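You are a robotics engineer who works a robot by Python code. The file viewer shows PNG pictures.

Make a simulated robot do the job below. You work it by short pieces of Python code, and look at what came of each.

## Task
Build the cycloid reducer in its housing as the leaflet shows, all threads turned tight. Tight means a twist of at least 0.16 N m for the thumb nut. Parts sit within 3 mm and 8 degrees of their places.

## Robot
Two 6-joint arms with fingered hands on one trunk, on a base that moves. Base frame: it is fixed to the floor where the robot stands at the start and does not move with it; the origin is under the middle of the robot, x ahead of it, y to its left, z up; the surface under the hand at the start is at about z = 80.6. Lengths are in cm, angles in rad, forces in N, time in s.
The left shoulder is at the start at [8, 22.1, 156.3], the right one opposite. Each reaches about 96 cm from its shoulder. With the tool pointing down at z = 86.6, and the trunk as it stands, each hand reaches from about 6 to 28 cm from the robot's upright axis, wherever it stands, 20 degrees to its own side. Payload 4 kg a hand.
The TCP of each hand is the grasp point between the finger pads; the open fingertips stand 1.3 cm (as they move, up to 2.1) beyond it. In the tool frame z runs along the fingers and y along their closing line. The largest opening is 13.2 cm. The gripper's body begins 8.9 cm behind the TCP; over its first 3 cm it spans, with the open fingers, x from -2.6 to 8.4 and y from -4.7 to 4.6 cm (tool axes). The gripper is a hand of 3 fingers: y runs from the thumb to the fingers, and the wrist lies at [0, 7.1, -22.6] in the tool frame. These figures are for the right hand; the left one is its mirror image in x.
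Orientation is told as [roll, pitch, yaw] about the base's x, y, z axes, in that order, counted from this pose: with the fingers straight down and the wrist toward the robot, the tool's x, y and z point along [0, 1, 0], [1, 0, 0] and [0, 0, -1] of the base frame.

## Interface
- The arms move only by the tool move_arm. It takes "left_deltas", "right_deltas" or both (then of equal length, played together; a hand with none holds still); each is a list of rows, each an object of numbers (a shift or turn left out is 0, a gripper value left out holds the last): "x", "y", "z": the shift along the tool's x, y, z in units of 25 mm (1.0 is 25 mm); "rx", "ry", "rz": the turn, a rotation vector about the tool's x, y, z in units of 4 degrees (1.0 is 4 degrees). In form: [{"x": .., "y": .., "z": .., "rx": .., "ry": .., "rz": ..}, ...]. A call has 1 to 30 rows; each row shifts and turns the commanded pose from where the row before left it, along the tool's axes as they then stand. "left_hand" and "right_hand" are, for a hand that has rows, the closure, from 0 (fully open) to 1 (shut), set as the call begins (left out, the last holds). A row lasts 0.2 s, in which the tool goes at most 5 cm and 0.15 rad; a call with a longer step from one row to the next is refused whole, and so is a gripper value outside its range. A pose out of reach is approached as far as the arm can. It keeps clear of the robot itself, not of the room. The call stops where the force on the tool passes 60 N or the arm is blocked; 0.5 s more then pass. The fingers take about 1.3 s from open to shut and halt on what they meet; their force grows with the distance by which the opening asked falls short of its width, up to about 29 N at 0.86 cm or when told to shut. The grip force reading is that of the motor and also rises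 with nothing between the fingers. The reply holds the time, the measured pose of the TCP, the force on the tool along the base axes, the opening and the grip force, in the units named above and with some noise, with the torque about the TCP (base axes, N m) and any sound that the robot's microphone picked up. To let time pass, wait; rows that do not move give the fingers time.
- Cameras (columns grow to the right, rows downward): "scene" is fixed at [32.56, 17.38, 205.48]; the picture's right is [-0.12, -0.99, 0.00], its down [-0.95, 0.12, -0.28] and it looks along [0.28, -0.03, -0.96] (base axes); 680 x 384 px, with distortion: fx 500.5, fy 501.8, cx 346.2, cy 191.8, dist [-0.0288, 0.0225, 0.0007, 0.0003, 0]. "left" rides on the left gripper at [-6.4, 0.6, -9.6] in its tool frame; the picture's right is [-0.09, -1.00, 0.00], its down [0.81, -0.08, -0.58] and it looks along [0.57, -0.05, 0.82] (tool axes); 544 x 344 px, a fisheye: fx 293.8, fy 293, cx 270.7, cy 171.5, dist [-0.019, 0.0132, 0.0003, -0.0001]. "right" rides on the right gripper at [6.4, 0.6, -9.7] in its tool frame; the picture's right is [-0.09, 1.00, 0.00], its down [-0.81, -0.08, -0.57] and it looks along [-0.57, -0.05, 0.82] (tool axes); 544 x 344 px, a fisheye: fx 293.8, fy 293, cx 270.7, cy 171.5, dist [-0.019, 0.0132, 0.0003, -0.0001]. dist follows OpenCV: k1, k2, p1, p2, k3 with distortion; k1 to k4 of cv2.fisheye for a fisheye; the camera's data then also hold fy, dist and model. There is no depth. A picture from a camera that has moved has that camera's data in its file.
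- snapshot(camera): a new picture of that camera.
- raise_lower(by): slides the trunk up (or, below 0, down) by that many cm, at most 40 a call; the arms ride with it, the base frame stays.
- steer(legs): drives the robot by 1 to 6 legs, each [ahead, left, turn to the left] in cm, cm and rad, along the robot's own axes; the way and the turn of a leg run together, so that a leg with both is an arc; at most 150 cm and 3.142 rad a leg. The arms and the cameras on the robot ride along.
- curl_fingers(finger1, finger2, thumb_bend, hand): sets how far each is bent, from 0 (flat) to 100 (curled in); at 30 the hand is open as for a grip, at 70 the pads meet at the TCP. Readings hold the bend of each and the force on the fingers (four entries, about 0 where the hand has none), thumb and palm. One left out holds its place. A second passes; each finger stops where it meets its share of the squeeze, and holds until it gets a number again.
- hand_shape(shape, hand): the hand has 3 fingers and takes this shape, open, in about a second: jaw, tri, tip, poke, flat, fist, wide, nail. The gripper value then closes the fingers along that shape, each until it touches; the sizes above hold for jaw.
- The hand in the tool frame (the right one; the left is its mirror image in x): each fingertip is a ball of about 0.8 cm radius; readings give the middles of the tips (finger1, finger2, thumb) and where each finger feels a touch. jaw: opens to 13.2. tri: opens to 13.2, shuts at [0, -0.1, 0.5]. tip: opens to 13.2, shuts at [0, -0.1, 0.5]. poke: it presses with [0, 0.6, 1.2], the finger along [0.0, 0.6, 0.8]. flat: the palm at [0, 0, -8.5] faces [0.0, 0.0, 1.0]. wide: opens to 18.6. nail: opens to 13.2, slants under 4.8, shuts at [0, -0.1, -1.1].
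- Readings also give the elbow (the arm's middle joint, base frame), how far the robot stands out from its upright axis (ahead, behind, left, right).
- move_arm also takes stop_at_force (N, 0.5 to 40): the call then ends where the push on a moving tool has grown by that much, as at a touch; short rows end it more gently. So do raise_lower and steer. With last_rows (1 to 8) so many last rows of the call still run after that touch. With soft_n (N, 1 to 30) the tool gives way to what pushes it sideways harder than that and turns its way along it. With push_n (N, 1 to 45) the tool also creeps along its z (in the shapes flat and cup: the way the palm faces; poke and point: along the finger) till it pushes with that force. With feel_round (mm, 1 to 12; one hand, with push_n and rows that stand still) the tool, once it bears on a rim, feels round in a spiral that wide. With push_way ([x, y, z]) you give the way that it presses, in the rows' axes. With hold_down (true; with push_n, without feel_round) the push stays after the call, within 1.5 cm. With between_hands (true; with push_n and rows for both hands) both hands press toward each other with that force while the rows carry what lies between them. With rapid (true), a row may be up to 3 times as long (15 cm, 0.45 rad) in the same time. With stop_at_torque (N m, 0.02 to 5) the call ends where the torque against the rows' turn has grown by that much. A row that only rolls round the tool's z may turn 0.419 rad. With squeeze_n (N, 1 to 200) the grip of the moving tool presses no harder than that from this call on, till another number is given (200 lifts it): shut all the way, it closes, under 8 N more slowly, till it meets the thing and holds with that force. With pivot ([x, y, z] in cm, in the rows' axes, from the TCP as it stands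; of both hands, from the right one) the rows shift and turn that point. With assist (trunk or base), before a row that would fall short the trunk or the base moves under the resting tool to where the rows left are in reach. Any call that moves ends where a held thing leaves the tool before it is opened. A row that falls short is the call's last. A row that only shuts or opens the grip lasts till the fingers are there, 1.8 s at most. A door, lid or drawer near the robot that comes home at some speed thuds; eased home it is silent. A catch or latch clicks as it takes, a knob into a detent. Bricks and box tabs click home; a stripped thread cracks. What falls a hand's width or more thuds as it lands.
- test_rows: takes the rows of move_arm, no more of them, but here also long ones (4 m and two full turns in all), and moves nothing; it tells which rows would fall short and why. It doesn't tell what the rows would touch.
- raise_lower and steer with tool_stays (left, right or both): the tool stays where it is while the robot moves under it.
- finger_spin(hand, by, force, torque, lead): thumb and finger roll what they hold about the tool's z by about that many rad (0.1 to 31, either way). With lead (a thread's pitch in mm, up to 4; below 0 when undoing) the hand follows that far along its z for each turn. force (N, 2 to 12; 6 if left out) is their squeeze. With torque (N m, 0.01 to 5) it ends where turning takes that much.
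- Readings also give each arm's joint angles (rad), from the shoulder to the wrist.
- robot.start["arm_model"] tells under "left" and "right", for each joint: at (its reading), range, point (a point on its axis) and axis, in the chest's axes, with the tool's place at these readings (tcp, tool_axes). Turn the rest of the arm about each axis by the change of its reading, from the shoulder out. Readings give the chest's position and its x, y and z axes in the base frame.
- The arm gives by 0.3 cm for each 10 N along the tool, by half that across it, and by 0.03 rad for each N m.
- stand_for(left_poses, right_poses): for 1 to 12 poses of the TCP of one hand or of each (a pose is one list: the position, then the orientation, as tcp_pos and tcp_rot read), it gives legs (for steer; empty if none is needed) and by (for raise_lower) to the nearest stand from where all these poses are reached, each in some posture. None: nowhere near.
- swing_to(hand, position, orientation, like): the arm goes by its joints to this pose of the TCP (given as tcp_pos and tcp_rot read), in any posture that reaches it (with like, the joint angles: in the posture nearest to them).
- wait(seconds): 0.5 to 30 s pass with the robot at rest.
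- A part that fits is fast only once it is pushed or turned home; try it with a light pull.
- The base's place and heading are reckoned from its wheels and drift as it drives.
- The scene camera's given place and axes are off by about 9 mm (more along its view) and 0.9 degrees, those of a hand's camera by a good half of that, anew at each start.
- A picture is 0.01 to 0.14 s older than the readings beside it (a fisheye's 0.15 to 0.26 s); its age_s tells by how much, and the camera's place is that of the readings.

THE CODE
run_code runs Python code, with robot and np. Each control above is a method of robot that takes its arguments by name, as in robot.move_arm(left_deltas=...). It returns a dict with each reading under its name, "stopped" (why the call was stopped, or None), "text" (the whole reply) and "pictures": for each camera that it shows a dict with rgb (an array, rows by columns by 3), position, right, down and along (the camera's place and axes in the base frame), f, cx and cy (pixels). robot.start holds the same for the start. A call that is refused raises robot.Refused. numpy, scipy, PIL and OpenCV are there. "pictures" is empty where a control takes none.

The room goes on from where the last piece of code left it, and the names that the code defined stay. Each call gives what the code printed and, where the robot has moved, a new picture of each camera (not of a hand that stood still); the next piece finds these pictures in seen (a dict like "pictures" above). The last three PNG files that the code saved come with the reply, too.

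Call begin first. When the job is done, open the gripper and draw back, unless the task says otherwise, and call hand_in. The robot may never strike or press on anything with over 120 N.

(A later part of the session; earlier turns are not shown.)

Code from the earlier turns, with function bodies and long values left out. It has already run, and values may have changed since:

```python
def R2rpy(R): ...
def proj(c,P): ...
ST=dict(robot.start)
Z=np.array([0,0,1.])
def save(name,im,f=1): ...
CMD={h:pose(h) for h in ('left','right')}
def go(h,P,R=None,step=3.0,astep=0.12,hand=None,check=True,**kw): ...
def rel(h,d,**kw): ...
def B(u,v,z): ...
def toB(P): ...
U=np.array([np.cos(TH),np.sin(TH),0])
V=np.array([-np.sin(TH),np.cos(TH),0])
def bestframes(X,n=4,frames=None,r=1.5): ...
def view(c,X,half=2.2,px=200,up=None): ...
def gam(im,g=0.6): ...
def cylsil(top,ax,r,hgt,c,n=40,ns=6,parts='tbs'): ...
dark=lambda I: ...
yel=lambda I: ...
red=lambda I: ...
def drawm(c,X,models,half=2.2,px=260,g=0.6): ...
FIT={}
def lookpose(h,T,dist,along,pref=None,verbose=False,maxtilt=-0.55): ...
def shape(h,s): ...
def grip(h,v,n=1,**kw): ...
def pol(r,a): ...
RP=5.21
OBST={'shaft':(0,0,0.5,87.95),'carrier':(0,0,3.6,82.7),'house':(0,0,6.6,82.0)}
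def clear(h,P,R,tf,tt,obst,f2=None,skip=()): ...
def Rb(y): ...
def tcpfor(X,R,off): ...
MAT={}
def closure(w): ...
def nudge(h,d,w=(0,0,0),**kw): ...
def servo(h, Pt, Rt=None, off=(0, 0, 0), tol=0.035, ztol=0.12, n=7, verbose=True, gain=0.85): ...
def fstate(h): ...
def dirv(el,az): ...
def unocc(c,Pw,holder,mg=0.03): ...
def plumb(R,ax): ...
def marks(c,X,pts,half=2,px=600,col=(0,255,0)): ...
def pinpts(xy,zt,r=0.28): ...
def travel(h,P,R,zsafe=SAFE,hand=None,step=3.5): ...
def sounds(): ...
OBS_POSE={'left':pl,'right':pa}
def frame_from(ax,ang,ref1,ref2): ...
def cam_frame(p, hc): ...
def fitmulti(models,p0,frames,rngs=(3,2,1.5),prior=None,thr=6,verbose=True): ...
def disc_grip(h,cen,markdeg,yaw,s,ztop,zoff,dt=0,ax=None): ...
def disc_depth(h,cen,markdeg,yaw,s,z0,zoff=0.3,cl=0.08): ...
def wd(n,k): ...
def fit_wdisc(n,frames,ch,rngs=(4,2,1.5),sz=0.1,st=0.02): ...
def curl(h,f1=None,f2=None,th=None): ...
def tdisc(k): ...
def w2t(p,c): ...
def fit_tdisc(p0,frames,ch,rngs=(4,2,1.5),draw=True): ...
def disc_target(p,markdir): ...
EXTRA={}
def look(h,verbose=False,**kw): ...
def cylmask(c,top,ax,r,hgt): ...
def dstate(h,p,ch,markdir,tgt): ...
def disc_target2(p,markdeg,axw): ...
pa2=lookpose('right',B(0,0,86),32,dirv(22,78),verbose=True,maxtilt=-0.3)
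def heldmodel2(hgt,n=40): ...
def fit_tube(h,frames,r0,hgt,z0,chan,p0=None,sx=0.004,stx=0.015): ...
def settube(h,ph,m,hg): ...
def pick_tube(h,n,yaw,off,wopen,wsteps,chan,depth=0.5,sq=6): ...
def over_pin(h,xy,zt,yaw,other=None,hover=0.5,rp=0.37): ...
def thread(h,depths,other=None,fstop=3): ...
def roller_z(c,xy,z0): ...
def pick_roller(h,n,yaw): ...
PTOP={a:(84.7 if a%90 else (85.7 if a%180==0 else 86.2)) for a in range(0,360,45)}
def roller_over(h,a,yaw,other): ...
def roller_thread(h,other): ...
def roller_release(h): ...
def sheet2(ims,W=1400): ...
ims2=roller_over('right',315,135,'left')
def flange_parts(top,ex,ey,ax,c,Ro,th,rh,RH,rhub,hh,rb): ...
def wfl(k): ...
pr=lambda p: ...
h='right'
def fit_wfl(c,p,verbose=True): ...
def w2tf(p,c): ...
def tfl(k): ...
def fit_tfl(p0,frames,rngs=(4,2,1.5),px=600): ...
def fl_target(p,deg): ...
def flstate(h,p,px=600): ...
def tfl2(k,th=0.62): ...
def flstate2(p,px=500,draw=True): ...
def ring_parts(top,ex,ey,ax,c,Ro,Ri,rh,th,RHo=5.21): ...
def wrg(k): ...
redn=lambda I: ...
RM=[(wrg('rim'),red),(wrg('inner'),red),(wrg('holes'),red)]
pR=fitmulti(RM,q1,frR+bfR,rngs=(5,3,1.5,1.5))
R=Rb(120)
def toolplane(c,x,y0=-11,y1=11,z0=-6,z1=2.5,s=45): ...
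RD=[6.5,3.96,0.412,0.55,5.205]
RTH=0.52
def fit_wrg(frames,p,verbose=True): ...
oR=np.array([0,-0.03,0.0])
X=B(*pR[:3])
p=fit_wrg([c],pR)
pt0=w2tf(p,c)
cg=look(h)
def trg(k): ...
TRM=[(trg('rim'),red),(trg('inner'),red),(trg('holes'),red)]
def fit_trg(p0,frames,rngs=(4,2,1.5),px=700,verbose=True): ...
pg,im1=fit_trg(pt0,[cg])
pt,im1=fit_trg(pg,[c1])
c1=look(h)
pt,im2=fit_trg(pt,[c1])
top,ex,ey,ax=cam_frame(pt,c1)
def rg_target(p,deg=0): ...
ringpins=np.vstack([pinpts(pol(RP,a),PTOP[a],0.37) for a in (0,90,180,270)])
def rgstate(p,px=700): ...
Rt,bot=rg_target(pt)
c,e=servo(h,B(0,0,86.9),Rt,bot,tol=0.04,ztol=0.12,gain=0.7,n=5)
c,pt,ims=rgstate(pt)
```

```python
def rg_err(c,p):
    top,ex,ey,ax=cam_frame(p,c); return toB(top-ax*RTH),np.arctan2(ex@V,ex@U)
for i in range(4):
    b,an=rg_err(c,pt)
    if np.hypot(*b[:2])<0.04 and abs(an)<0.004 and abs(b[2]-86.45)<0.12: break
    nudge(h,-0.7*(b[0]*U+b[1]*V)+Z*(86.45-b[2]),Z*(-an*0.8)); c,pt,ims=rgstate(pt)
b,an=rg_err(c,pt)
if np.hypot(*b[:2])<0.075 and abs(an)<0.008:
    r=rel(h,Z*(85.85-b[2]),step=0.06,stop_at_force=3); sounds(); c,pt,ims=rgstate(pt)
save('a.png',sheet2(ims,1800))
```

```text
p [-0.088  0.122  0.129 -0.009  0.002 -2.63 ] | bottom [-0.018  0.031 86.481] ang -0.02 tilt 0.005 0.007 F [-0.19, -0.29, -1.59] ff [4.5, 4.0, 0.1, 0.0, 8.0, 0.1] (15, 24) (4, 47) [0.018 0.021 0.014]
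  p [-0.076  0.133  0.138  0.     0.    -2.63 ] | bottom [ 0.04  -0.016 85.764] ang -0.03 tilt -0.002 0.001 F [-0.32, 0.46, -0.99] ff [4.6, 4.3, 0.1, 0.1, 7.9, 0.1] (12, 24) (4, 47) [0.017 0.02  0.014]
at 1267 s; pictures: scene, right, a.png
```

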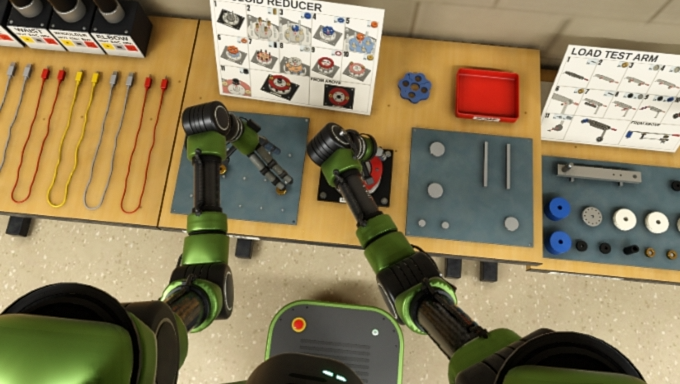

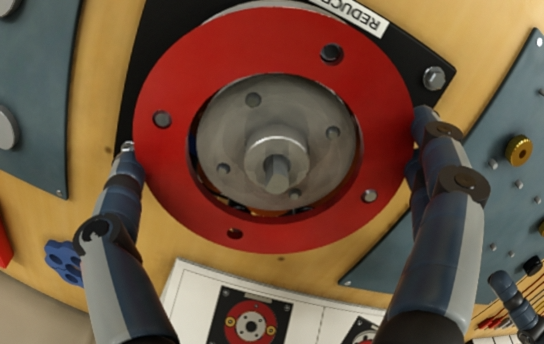

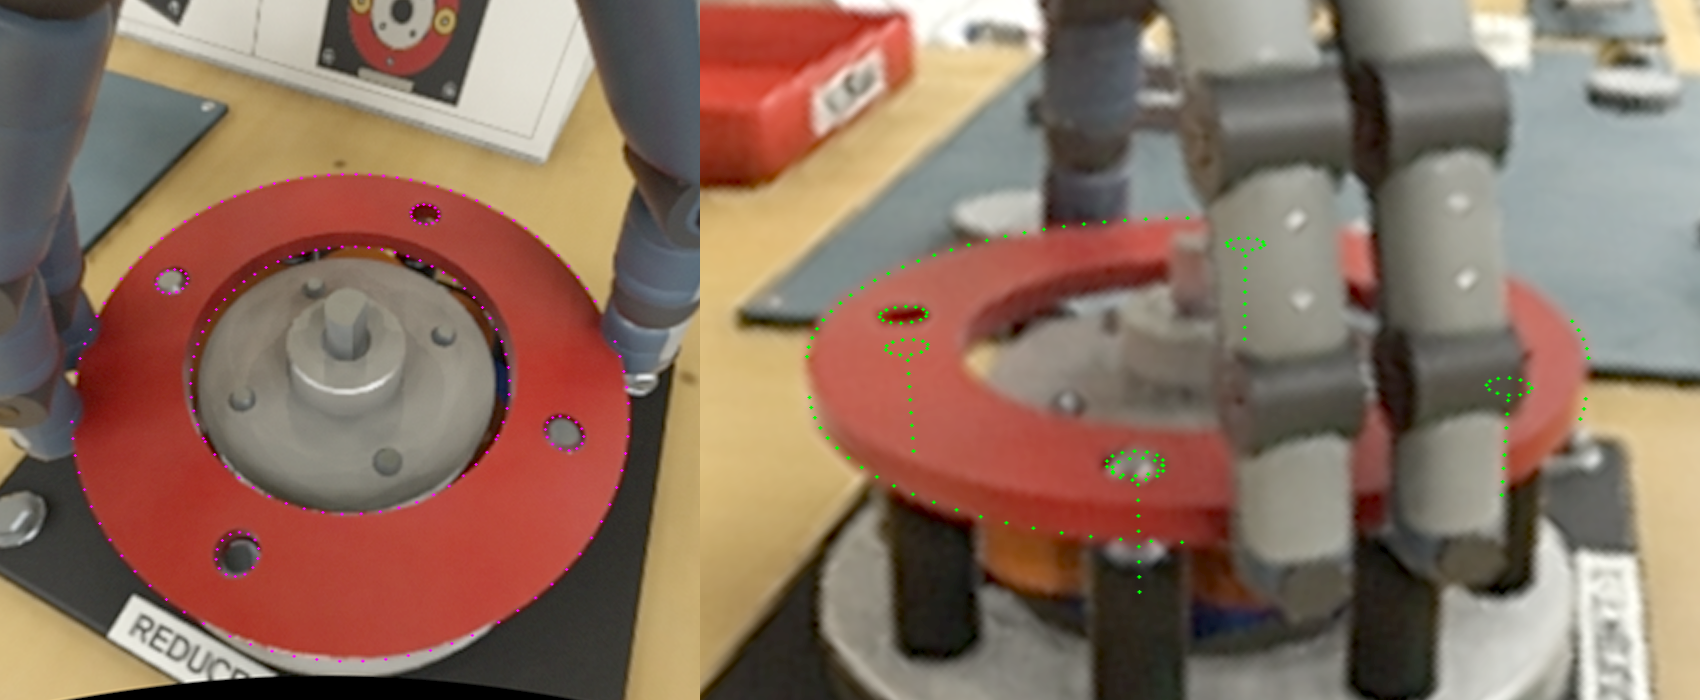

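```python
for zb in (85.35,84.75):
    b,an=rg_err(c,pt)
    r=rel(h,Z*(zb-b[2]),step=0.06,stop_at_force=3); sounds(); c,pt,ims=rgstate(pt)
    if r['stopped']: break
save('a.png',sheet2(ims,1800))
```

```text
p [-0.083  0.097  0.167 -0.003  0.    -2.629] | bottom [ 0.054 -0.034 85.349] ang -0.04 tilt 0.002 0.003 F [-0.72, 0.77, -1.25] ff [4.7, 3.9, 0.0, 0.0, 7.4, 0.0] (13, 24) (4, 46) [0.014 0.018 0.013]
  [mv] right stopped: stopped in row 9 (right hand): the force on the tool changed by as much as was asked; the commanded pose now lies on the row's line, as far along as the tool got off by [ 0.115 -0.035  0.318] 0.001
  p [-0.098  0.102  0.147 -0.002  0.001 -2.622] | bottom [ 0.058 -0.028 85.075] ang -0.47 tilt 0.0 0.002 F [-0.75, 1.1, 0.14] ff [4.6, 4.1, 0.1, 0.2, 7.2, 0.0] (11, 24) (4, 44) [0.016 0.019 0.014]
at 1274 s; pictures: scene, right, a.png
```

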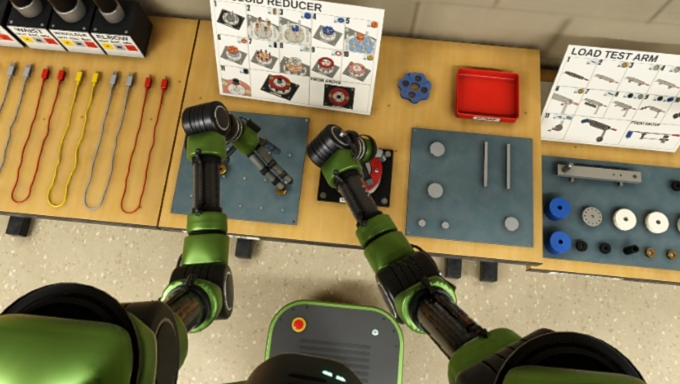

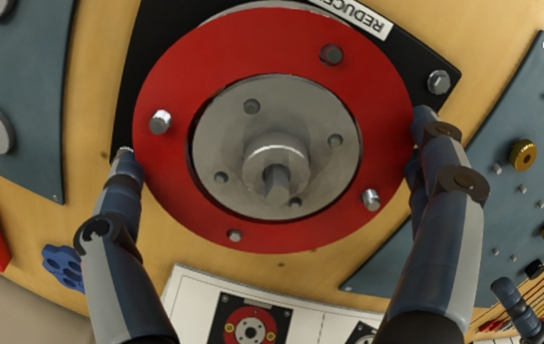

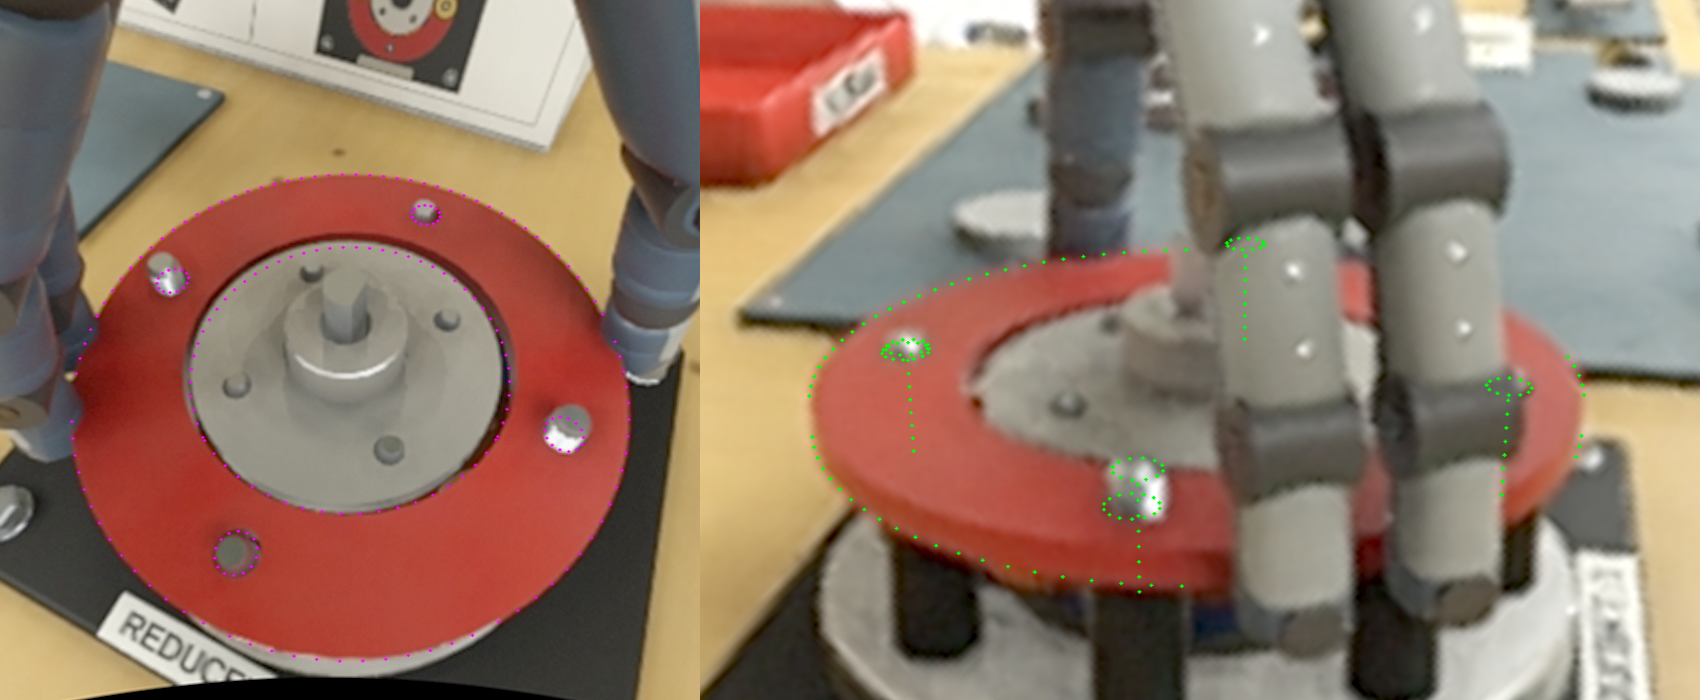

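```python
grip(h,1-13.2/18.6,n=2); grip(h,1-14.6/18.6,n=3); sounds(); fstate(h)
rel(h,[0,0,6.5],step=0.7); EXTRA[h]=None
shape(h,'jaw'); cC=look(h); cl=look('left')
def wrgt(k):
    def m(p,c):
        ex,ey,ax=frame_from(Z+p[4]*U+p[5]*V,p[3],U,V); r=ring_parts(B(*p[:3]),ex,ey,ax,c,*RD)[k]
        uv=np.clip(np.round(proj(c,r[0])).astype(int),0,[543,343]); return r[:3]+(r[3]&(c['mask'][uv[:,1],uv[:,0]]>0),)
    return m
pRs=fitmulti([(wrgt('rim'),red)],[0,0,85.55,0,0,0],[cC,cl],prior=lambda p:p[3:4]/0.01)
OBST['ring']=(0,0,6.5,85.56)
save('a.png',sheet2([drawm(k,B(0,0,85.5),[wrgt('rim')(pRs,k)],7.5,800) for k in (cC,cl)],1800))
```

```text
w 14.72 gf 0.0 ff [0.0, 0.1, 0.0, 0.0, 0.0, 0.0] tips [[1.2, 8.08, 0.1], [-1.22, 8.12, 0.18], [-0.05, -8.21, 0.03]] F [-0.19, 0.02, 0.07]
fit [ 0.051  0.003 85.587 -0.    -0.     0.004] sd [0.004 0.005 0.005 0.002 0.001 0.001] n 186 med 0.18
at 1280 s; pictures: scene, right, a.png
```

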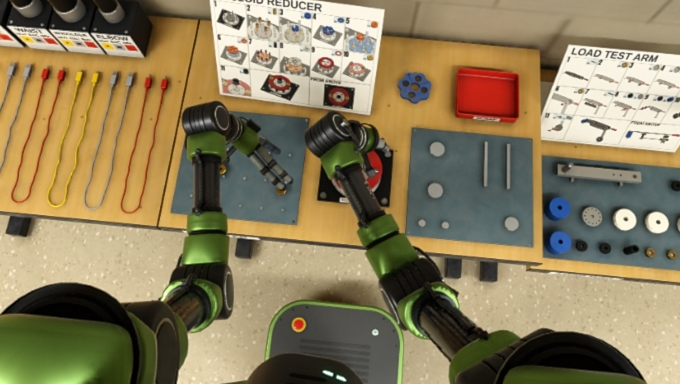

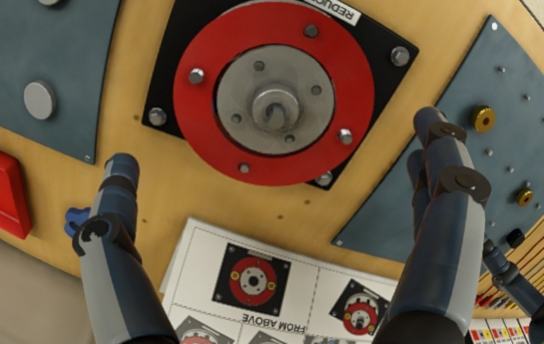

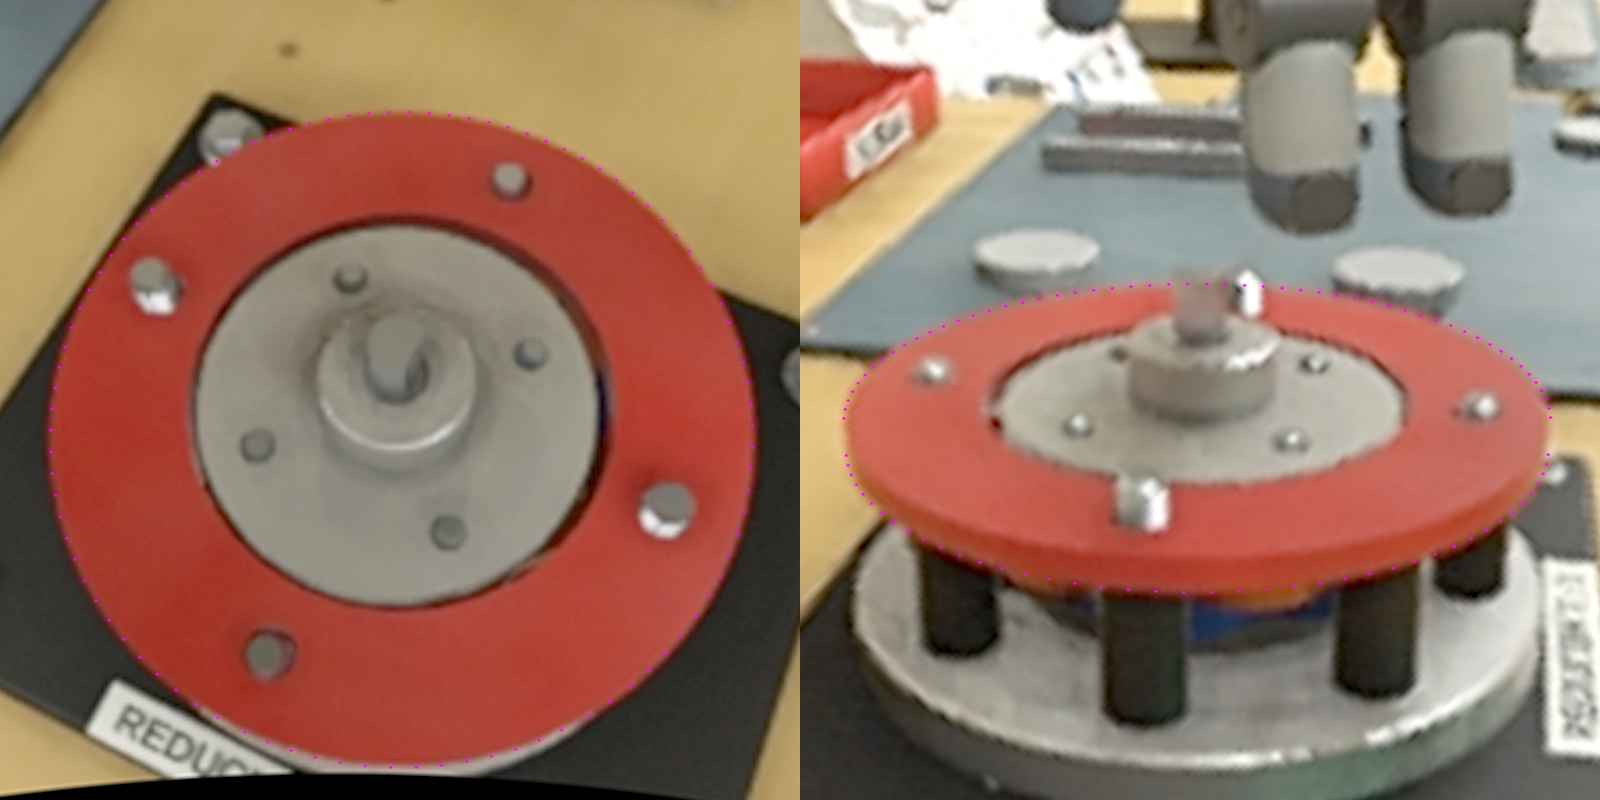

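```python
print({k:(toB(v[0]),R2rpy(v[1])) for k,v in OBS_POSE.items()}, toB(pa2[0]), R2rpy(pa2[1]))
print({k:FIT[k] for k in ('nut1','nut2','knob')})
go('right',B(-4,-20,93),Rb(140)); go('right',*pa2)
h='left'
go(h,B(-4,19,93),Rb(-150),hand=0)
N2=B(*FIT['nut2'][:2],81.7); N1=B(*FIT['nut1'][:2],81.7); KN=B(*FIT['knob'][:2],82)
frN=[]
go(h,N2+Z*3.0,Rb(-150),step=2); frN.append(look(h))
go(h,N2+Z*3.0,Rb(-90),step=2); frN.append(look(h))
print([c['nloc'] for c in frN])
cr=look('right')
save('a.png',sheet2([gam(view(c,N2,2.2,600)[0]) for c in frN]+[gam(view(cr,B(0,0,86),8,600)[0])],1800))
```

```text
{'left': (array([-3.669, 18.104, 93.333]), array([ 0.518, -0.669, -2.943])), 'right': (array([ -2.221, -11.828,  91.03 ]), array([-0.718, -0.191,  2.767]))} [ -3.991 -17.591  92.849] [-0.558 -0.433  2.601]
{'nut1': array([-2.319, 35.441, 82.033,  1.309,  0.144]), 'nut2': array([-6.368, 18.999, 82.022,  1.3  ,  0.749]), 'knob': array([ 3.84 , 43.169, 82.375,  1.476,  1.67 ])}
[(8, 33), (4, 8)]
at 1291 s; pictures: scene, right, left, a.png
```

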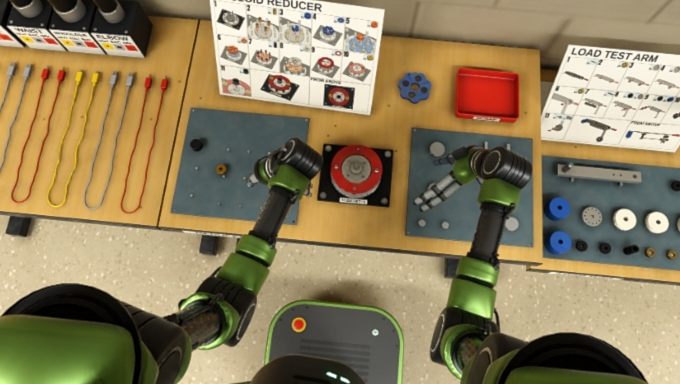

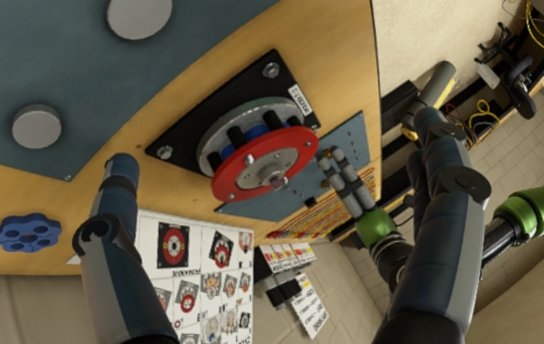

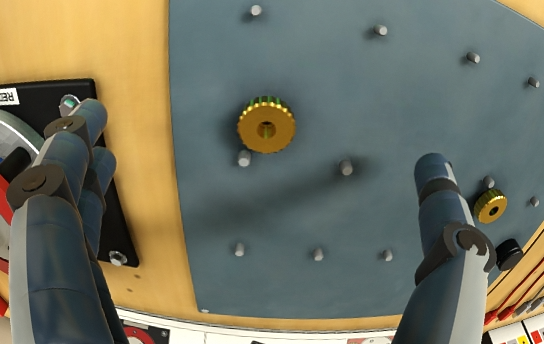

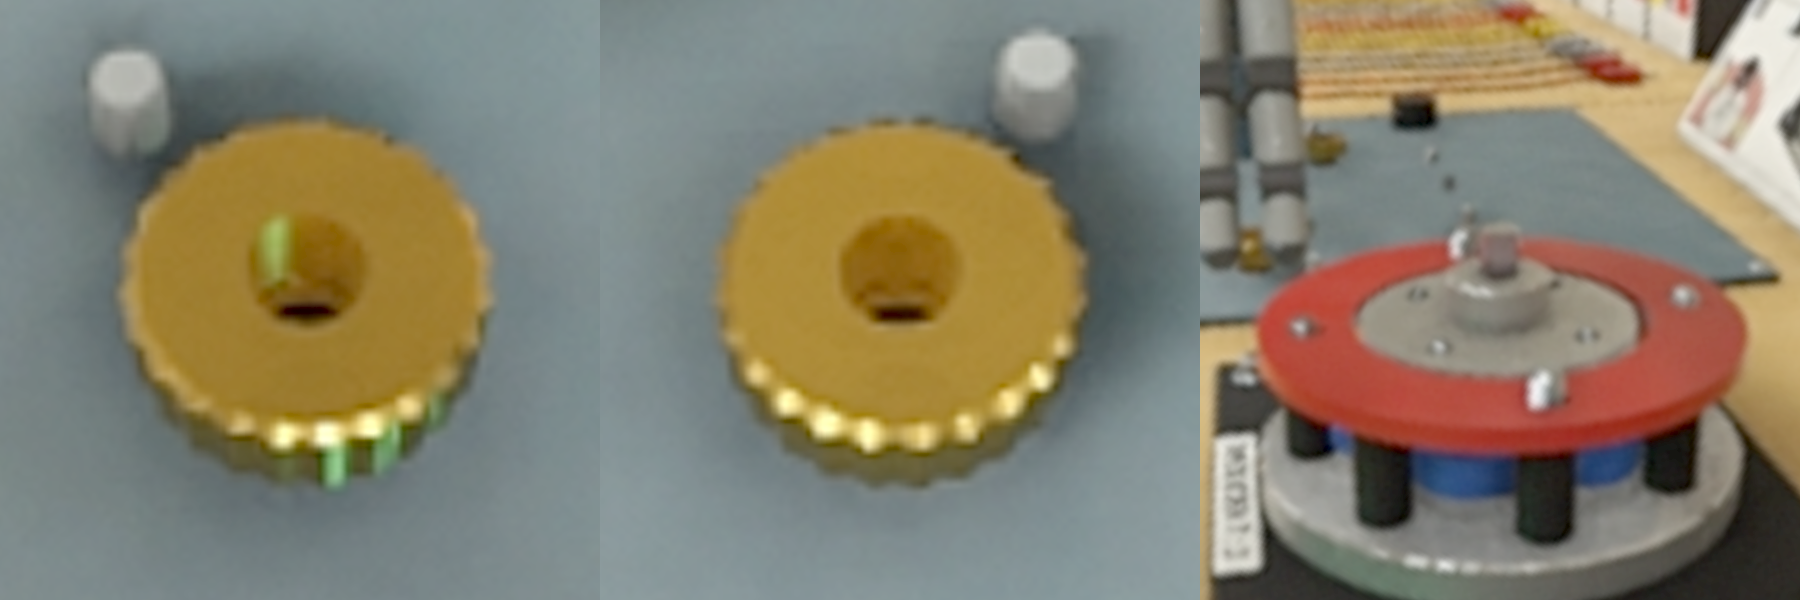

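```python
print([k for k in ST if k.startswith('left')])
NR,NH,NB=1.30,0.78,0.42
def nut_parts(top,ax,c,r=None,hh=None,rb=None):
    r=r or NR; hh=hh or NH; rb=rb or NB
    ex,ey,ax=frame_from(ax,0,U,V)
    a=np.arange(20)*2*np.pi/20; n=np.outer(np.cos(a),ex)+np.outer(np.sin(a),ey)
    return cylsil(top,ax,r,hh,c,n=48,ns=3),(top+rb*n,n,np.cross(ax,n),np.full(20,abs((c['position']-top)@ax)/np.linalg.norm(c['position']-top)>0.6))
def wnut(k):
    def m(p,c):
        r=nut_parts(B(*p[:3]),Z+p[3]*U+p[4]*V,c,*p[5:8])[k]; hc=c.get('holder',c)
        return r[:3]+(r[3]&unocc(c,r[0],hc,0.1),)
    return m
WN=[(wnut(0),yel),(wnut(1),dark)]
pn=fitmulti(WN,[*FIT['nut2'][:3],0,0,NR,NH,NB],frN,thr=3,prior=lambda p:p[3:5]/0.002)
ims=[drawm(c,B(*pn[:3]),[m(pn,c) for m,_ in WN],2.2,500) for c in frN]
save('a.png',sheet2(ims))
for y in (-90,-100,-110,-120,-130): print(y,clear(h,tcpfor(B(pn[0],pn[1],pn[2]-0.42),Rb(y),[0,0.19,0.45]),Rb(y),2.55,2.55,MAT,skip=('nut2','mat')))
```

```text
['left_tcp_pos', 'left_tcp_rot', 'left_ft_force', 'left_mean force', 'left_wrist_torque', 'left_gripper_width', 'left_grip_force', 'left_shape', 'left_bend', 'left_finger forces', 'left_fingertips', 'left_joint angles', 'left_elbow']
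fit [-6.417 18.994 82.216  0.    -0.     1.27   0.888  0.431] sd [0.005 0.003 0.012 0.001 0.001 0.004 0.026 0.004] n 144 med 0.32
-90 (0.78, 'peg-4.0,18.0')
-100 (1.19, 'peg-4.0,18.0')
-110 (1.3, 'peg-4.0,23.55')
-120 (1.25, 'peg-4.0,23.55')
-130 (1.38, 'peg-4.0,23.55')
at 1291 s; pictures: a.png
```

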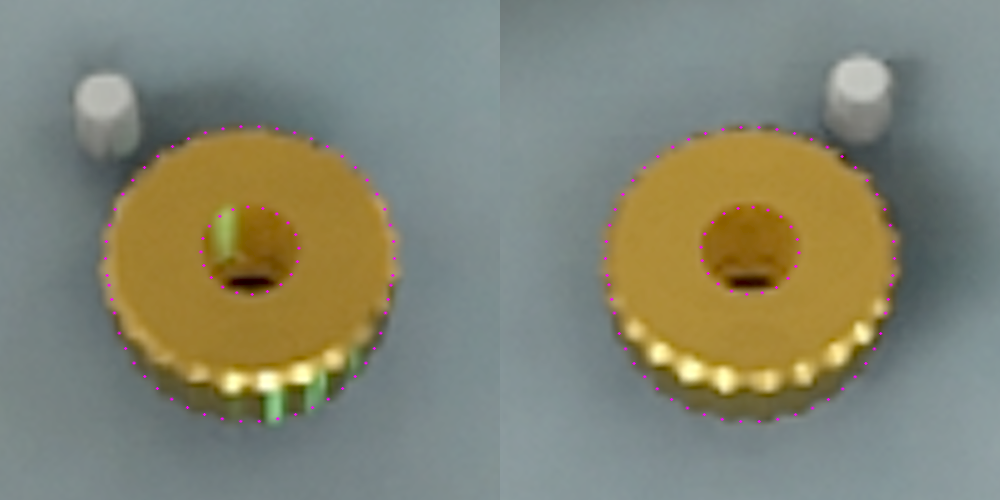

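```python
lp=None
for el,az,dd in [(22,-70,19),(25,-60,19),(25,-45,19),(28,-60,19),(30,-45,19),(30,-70,20),(33,-45,20)]:
    lp=lookpose(h,N2,dd,dirv(el,az),maxtilt=-0.45)
    if lp: print(el,az,toB(lp[0])); break
bfN=bestframes(N2,n=8)
print([ (k['h'],np.linalg.norm(k['position']-N2).round(1),np.degrees(np.arcsin((k['position']-N2)[2]/np.linalg.norm(k['position']-N2))).round()) for k in bfN])
lo=sorted(bestframes(N2,n=40),key=lambda k:(k['position']-N2)[2]/np.linalg.norm(k['position']-N2))[:3]
ims=[gam(view(k,N2,2.2,400)[0]) for k in lo]
if lp:
    go(h,np.r_[CMD[h][0][:2],90],step=2); go(h,*lp); cN=look(h); frN.append(cN); print(cN['nloc'])
    ims.append(gam(view(cN,N2,2.2,600)[0]))
save('a.png',sheet2(ims,1800))
```

```text
[('left', np.float64(17.9), np.float64(81.0)), ('left', np.float64(21.3), np.float64(61.0)), ('left', np.float64(21.5), np.float64(52.0)), ('left', np.float64(22.5), np.float64(49.0)), ('left', np.float64(24.0), np.float64(87.0)), ('left', np.float64(24.2), np.float64(68.0)), ('left', np.float64(25.0), np.float64(65.0)), ('left', np.float64(26.3), np.float64(49.0))]
at 1291 s; pictures: a.png
```

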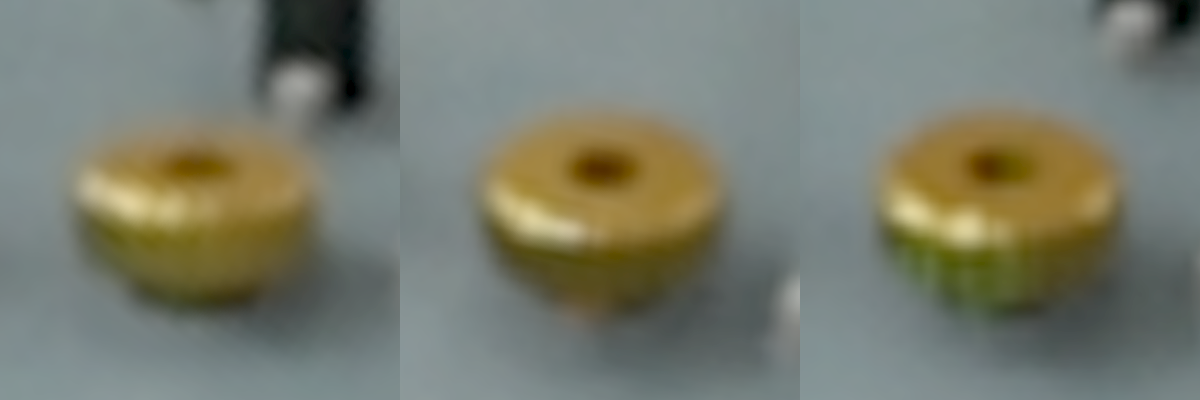

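```python
WN0=[(lambda p,c:nut_parts(B(*p[:3]),Z,c,*p[3:6])[0],yel),(lambda p,c:nut_parts(B(*p[:3]),Z,c,*p[3:6])[1],dark)]
pn=fitmulti(WN0,[*FIT['nut2'][:3],NR,NH,NB],frN+bfN+lo,thr=3)
pn1=fitmulti(WN0,[*FIT['nut1'][:3],NR,NH,NB],bestframes(N1,n=10),thr=3)
NR,NH,NB=pn[3:6]
R=Rb(-115); oN=np.array([0,0.19,0.0])   # nut top at tool z=0
def fit_wnut(c,p,verbose=True):
    q=fitmulti([(lambda k,c,m=m:m(np.r_[k[0],k[1],p[2],0,0,NR,NH,NB],c),ch) for m,ch in WN],p[:2],[c],rngs=(3,1.5),thr=3,verbose=verbose); return np.r_[q,p[2]]
X=B(*pn[:3])
go(h,tcpfor(X+Z*2.5,R,oN),R,step=2,hand=closure(3.5))
c,e=servo(h,X+Z*1.5,R,oN,tol=0.1,ztol=0.2,n=3)
p=fit_wnut(c,pn); X=B(*p)
rel(h,X-c['TP']-c['TR']@oN,step=0.2,stop_at_force=2)
c,e=servo(h,X,R,oN,tol=0.05,ztol=0.08,n=4); p=fit_wnut(c,p); fstate(h)
save('a.png',drawm(c,B(*p),[m(np.r_[p,0,0,NR,NH,NB],c) for m,_ in WN],3,600))
```

```text
fit [-6.372 18.989 82.076  1.283  0.829  0.422] sd [0.002 0.002 0.006 0.002 0.011 0.003] n 873 med 0.32
fit [-2.31  35.462 82.093  1.271  0.873  0.434] sd [0.003 0.004 0.009 0.003 0.014 0.003] n 639 med 0.32
  servo 0 err uvz [-0.108  0.089 -0.889] w [0.002 0.003 0.006] n (5, 25)
  servo 1 err uvz [ 0.071 -0.032 -0.042] w [0.003 0.003 0.005] n (5, 24)
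fit [-6.375 19.007] sd [0.005 0.005] n 73 med 0.41
  servo 0 err uvz [-0.057  0.002 -0.002] w [0.004 0.002 0.006] n (6, 25)
  servo 1 err uvz [-0.041  0.     0.006] w [0.004 0.002 0.006] n (6, 24)
fit [-6.356 19.034] sd [0.004 0.004] n 74 med 0.43
  w 3.52 gf 0.1 ff [0.6, 0.0, 0.0, 0.0, 0.1, 0.0] tips [[-1.16, 2.47, 0.53], [1.18, 2.6, 0.52], [-0.02, -2.75, 0.4]] F [-0.08, -0.2, 0.98]
at 1298 s; pictures: scene, left, a.png
```

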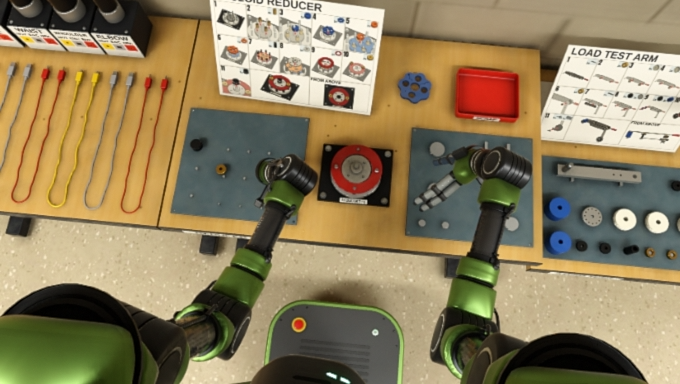

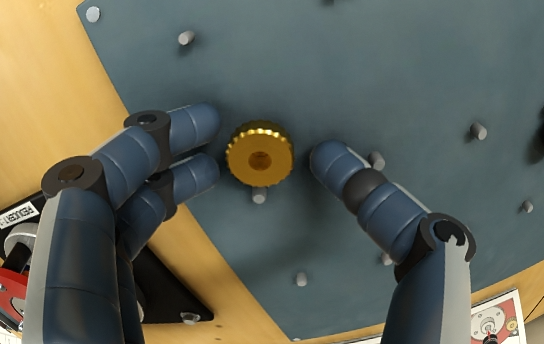

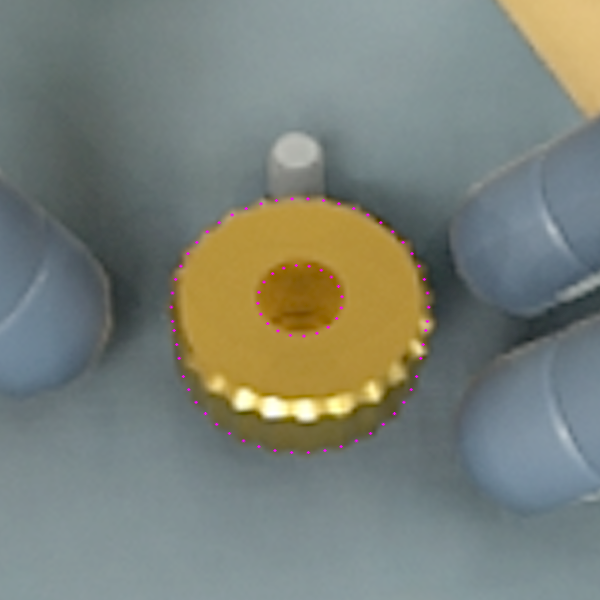

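```python
def tnut(k):
    def m(p,c):
        hc=c.get('holder',c); top=hc['TP']+hc['TR']@p[:3]; ax=hc['TR']@np.array([p[3],p[4],-1.0]); ax/=np.linalg.norm(ax)
        r=nut_parts(top,ax,c)[k]; return r[:3]+(r[3]&unocc(c,r[0],hc,0.1),)
    return m
TN=[(tnut(0),yel),(tnut(1),dark)]
def fit_tnut(p0,frames,sz=0.06,st=0.03,verbose=True,px=450,rngs=(3,1.5)):
    p=fitmulti(TN,p0,frames,rngs=rngs,thr=3,prior=lambda p:0.3*np.r_[(p[2]-p0[2])/sz,(p[3:5]-p0[3:5])/st],verbose=verbose)
    return p,[drawm(c,c.get('holder',c)['TP']+c.get('holder',c)['TR']@(p[:3]+[0,0,0.6]),[m(p,c) for m,_ in TN],2.5,px) for c in frames]
oN=np.array([0,0.19,0.12])
c,e=servo(h,B(*p),R,oN,tol=0.06,ztol=0.05,n=4); p=fit_wnut(c,p); fstate(h)
a_=c['TR'].T@Z; pn0=np.r_[c['TR'].T@(B(*p)-c['TP']),-a_[0]/a_[2],-a_[1]/a_[2]]; print('before',pn0)
for w in (2.7,2.15,1.5): grip(h,closure(w),n=2,squeeze_n=9)
cg=look(h); fstate(h); pg,im1=fit_tnut(pn0,[cg])
rel(h,[0,0,2.4],step=0.6); c1=look(h); fstate(h); pt,im2=fit_tnut(pg,[c1])
save('a.png',sheet2(im1+im2))
```

```text
servo 0 err uvz [-0.023  0.027  0.126] w [0.004 0.002 0.006] n (6, 24)
  servo 1 err uvz [ 0.134 -0.031  0.106] w [0.003 0.002 0.005] n (4, 25)
  servo 2 err uvz [ 0.018 -0.008 -0.048] w [0.003 0.002 0.006] n (6, 25)
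fit [-6.351 19.043] sd [0.004 0.004] n 74 med 0.59
  w 3.53 gf 0.1 ff [0.0, 0.0, 0.0, 0.0, 0.0, 0.0] tips [[-1.16, 2.47, 0.53], [1.18, 2.6, 0.52], [-0.02, -2.75, 0.4]] F [-0.09, 0.25, -0.1]
before [0.02  0.179 0.169 0.004 0.001]
  w 2.06 gf 9.0 ff [4.3, 3.6, 0.0, 0.0, 7.6, 0.0] tips [[-1.19, 1.71, 0.48], [1.23, 1.83, 0.55], [0.03, -1.73, 0.27]] F [-0.09, 0.18, 0.22]
fit [0.021 0.216 0.124 0.05  0.034] sd [0.013 0.006 0.023 0.009 0.013] n 62 med 0.32
  w 2.06 gf 9.4 ff [4.2, 3.7, 0.0, 0.1, 7.6, 0.0] tips [[-1.19, 1.71, 0.48], [1.23, 1.83, 0.55], [0.03, -1.73, 0.27]] F [-0.13, -0.28, -0.06]
fit [-0.014  0.206  0.049  0.064  0.036] sd [0.015 0.005 0.026 0.008 0.011] n 62 med 0.27
at 1306 s; pictures: scene, left, a.png
```

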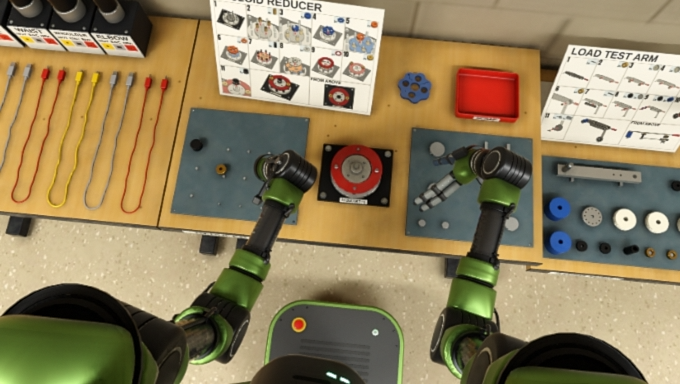

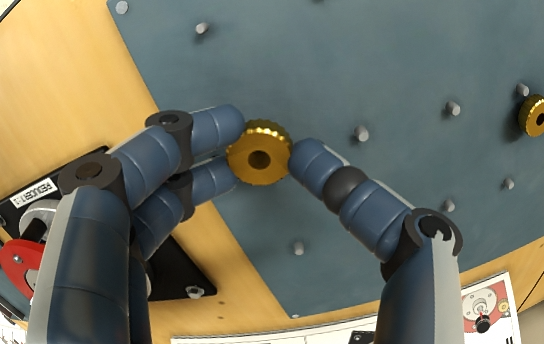

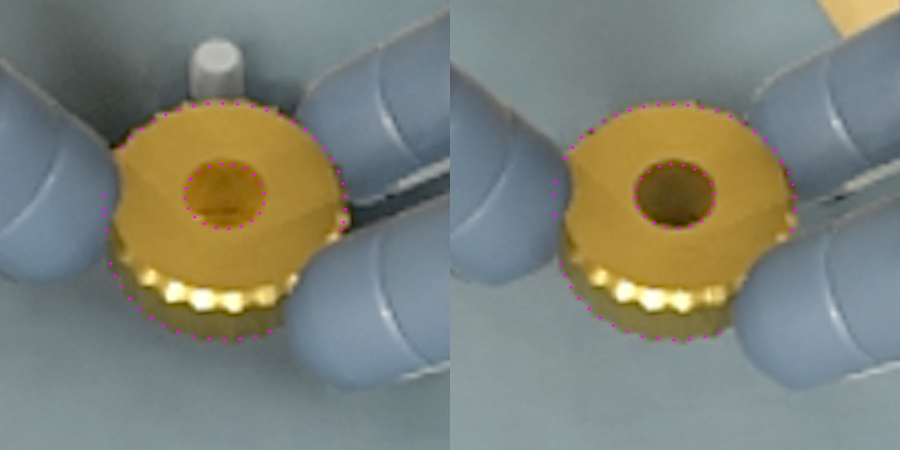

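```python
MAT.pop('nut2',None)
NL=1.40
def nut_bot(p): 
    ax=np.array([p[3],p[4],-1.0]); ax/=np.linalg.norm(ax); return p[:3]-ax*NL
S90=B(*pol(RP,90),86.2); S270=B(*pol(RP,270),86.2)
Rt=Rb(-150); bot=nut_bot(pt)
travel(h,tcpfor(S90+Z*2.5,Rt,bot),Rt,zsafe=91,step=2.5)
c,e=servo(h,S90+Z*0.8,Rt,bot,tol=0.05,ztol=0.15,n=4)
for el,az,dd in [(20,62,24),(22,65,24),(25,62,24),(25,68,24),(28,65,24),(30,65,24)]:
    lp=lookpose('right',S90+Z,dd,dirv(el,az),maxtilt=-0.45)
    if lp: print(el,az,toB(lp[0]),toB(lp[0]+lp[1]@np.array([0,7.1,-22.6])),toB(lp[0]+lp[1]@np.array([0,7.5,0])),toB(lp[0]+lp[1]@np.array([0,-7.5,0])))
cr=look('right'); cr['holder']=c
print(toB(cr['position']))
p2,ims=fit_tnut(pt,[c,cr],sz=0.15,st=0.1)
save('a.png',sheet2(ims,1800))
```

```text
servo 0 err uvz [-0.11   0.084 -1.594] w [-0.    -0.004 -0.005] n (17, 22)
  servo 1 err uvz [ 0.062 -0.017 -0.02 ] w [-0.    -0.004 -0.005] n (15, 21)
  servo 2 err uvz [-0.029 -0.008 -0.049] w [-0.    -0.004 -0.005] n (16, 21)
20 62 [-5.171 -4.231 90.632] [-14.404 -13.968 110.154] [-11.638  -0.71   92.057] [ 1.296 -7.752 89.207]
22 65 [-4.616 -4.374 91.006] [-13.036 -13.956 110.967] [-11.237  -1.152  92.427] [ 2.005 -7.597 89.584]
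25 62 [-5.101 -3.859 91.603] [-10.134 -13.63  112.588] [-10.608   0.182  94.701] [ 0.405 -7.9   88.504]
25 68 [-4.125 -4.343 91.603] [ -8.109 -14.586 112.588] [-10.024  -0.9    94.701] [ 1.774 -7.786 88.504]
28 65 [-4.516 -3.892 92.141] [ -8.56  -12.904 113.672] [-10.159   0.001  95.184] [ 1.126 -7.785 89.098]
30 65 [-4.441 -3.73  92.492] [ -8.164 -12.055 114.356] [-10.039   0.258  95.493] [ 1.157 -7.718 89.491]
[ -6.238 -29.131  97.698]
fit [0.025 0.145 0.124 0.041 0.007] sd [0.011 0.005 0.014 0.008 0.012] n 86 med 0.34
at 1314 s; pictures: scene, left, a.png
```

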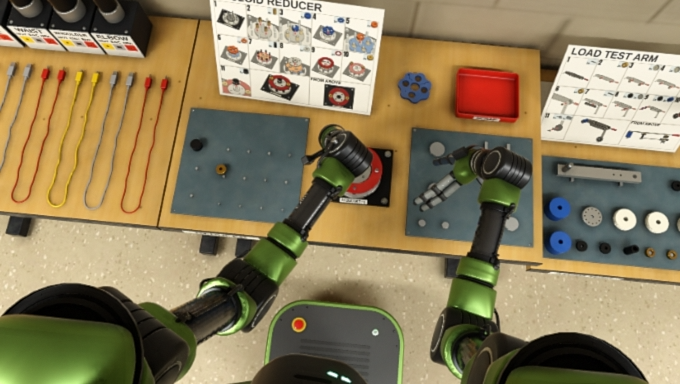

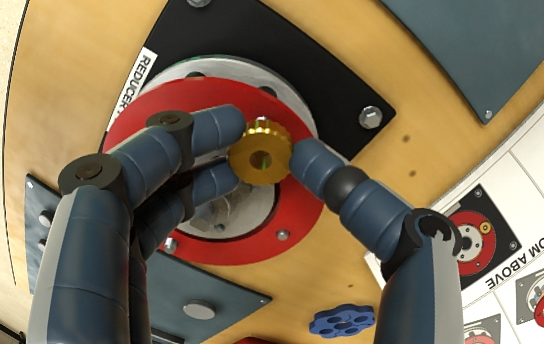

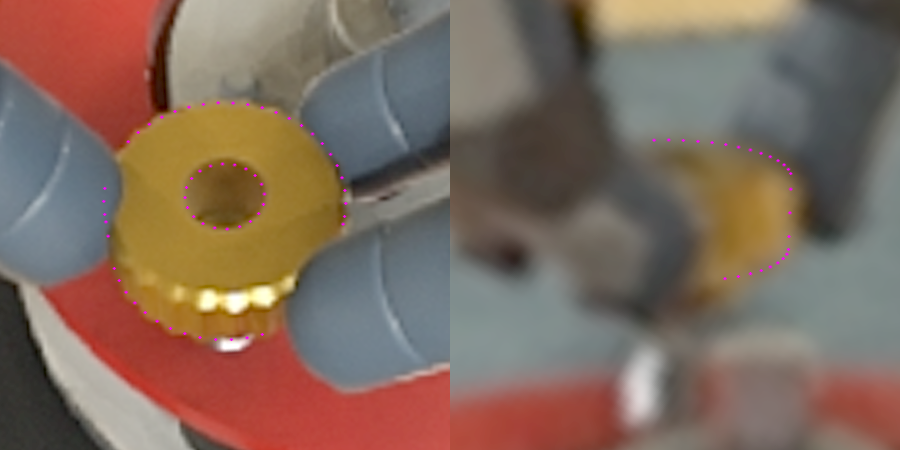

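```python
pt=np.array([0.02,0.19,0.11,0.03,0.02]); bot=nut_bot(pt)
def nutstate(h,p,S,other=None,px=450):
    c=look(h); fr=[c]
    p,ims=fit_tnut(p,fr,sz=0.05,st=0.02,verbose=False,px=px)
    b=c['TP']+c['TR']@nut_bot(p)-S; ax=c['TR']@np.array([p[3],p[4],-1.0])
    print('  p',p,'bottom rel',np.array([b@U,b@V,b[2]]),'tilt',np.array([ax@U,ax@V]),'TCPz',c['TP'][2].round(3),'F',ST[h+'_mean force'],'T',ST[h+'_wrist_torque'],'ff',ST[h+'_finger forces'],c['nloc'])
    if other: ims.append(gam(view(look(other),S+Z*0.5,2.5,px)[0]))
    return c,p,ims
Rt=plumb(Rb(-135),np.array([0.015,0.015,-1]))
c,e=servo(h,S90+Z*0.3,Rt,bot,tol=0.04,ztol=0.1,n=6,gain=0.7)
c,p,ims=nutstate(h,pt,S90,'right')
r=rel(h,[0,0,-0.9],step=0.05,stop_at_force=2); sounds()
c,p,ims2=nutstate(h,pt,S90,'right')
save('a.png',sheet2(ims+ims2,1800))
```

```text
servo 0 err uvz [-0.06   0.081 -0.487] w [-0.02   0.003  0.257] n (16, 21)
Traceback (most recent call last):
  File "code152", line 10, in <module>
    c,e=servo(h,S90+Z*0.3,Rt,bot,tol=0.04,ztol=0.1,n=6,gain=0.7)
        ~~~~~^^^^^^^^^^^^^^^^^^^^^^^^^^^^^^^^^^^^^^^^^^^^^^^^^^^
  File "code35", line 14, in servo
    nudge(h,e*(gain if np.linalg.norm(e)<0.3 else 1),w*0.7)
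    ~~~~~^^^^^^^^^^^^^^^^^^^^^^^^^^^^^^^^^^^^^^^^^^^^^^^^^^
  File "code35", line 3, in nudge
    return mv(h,[relrow(h,d,w,CMD[h][1])],**kw)
  File "code18", line 10, in mv
    r=upd(robot.move_arm(**a,**kw))
          ~~~~~~~~~~~~~~^^^^^^^^^^
Refused: row 1 steps farther than a row can; nothing moved
at 1314 s; pictures: scene
```

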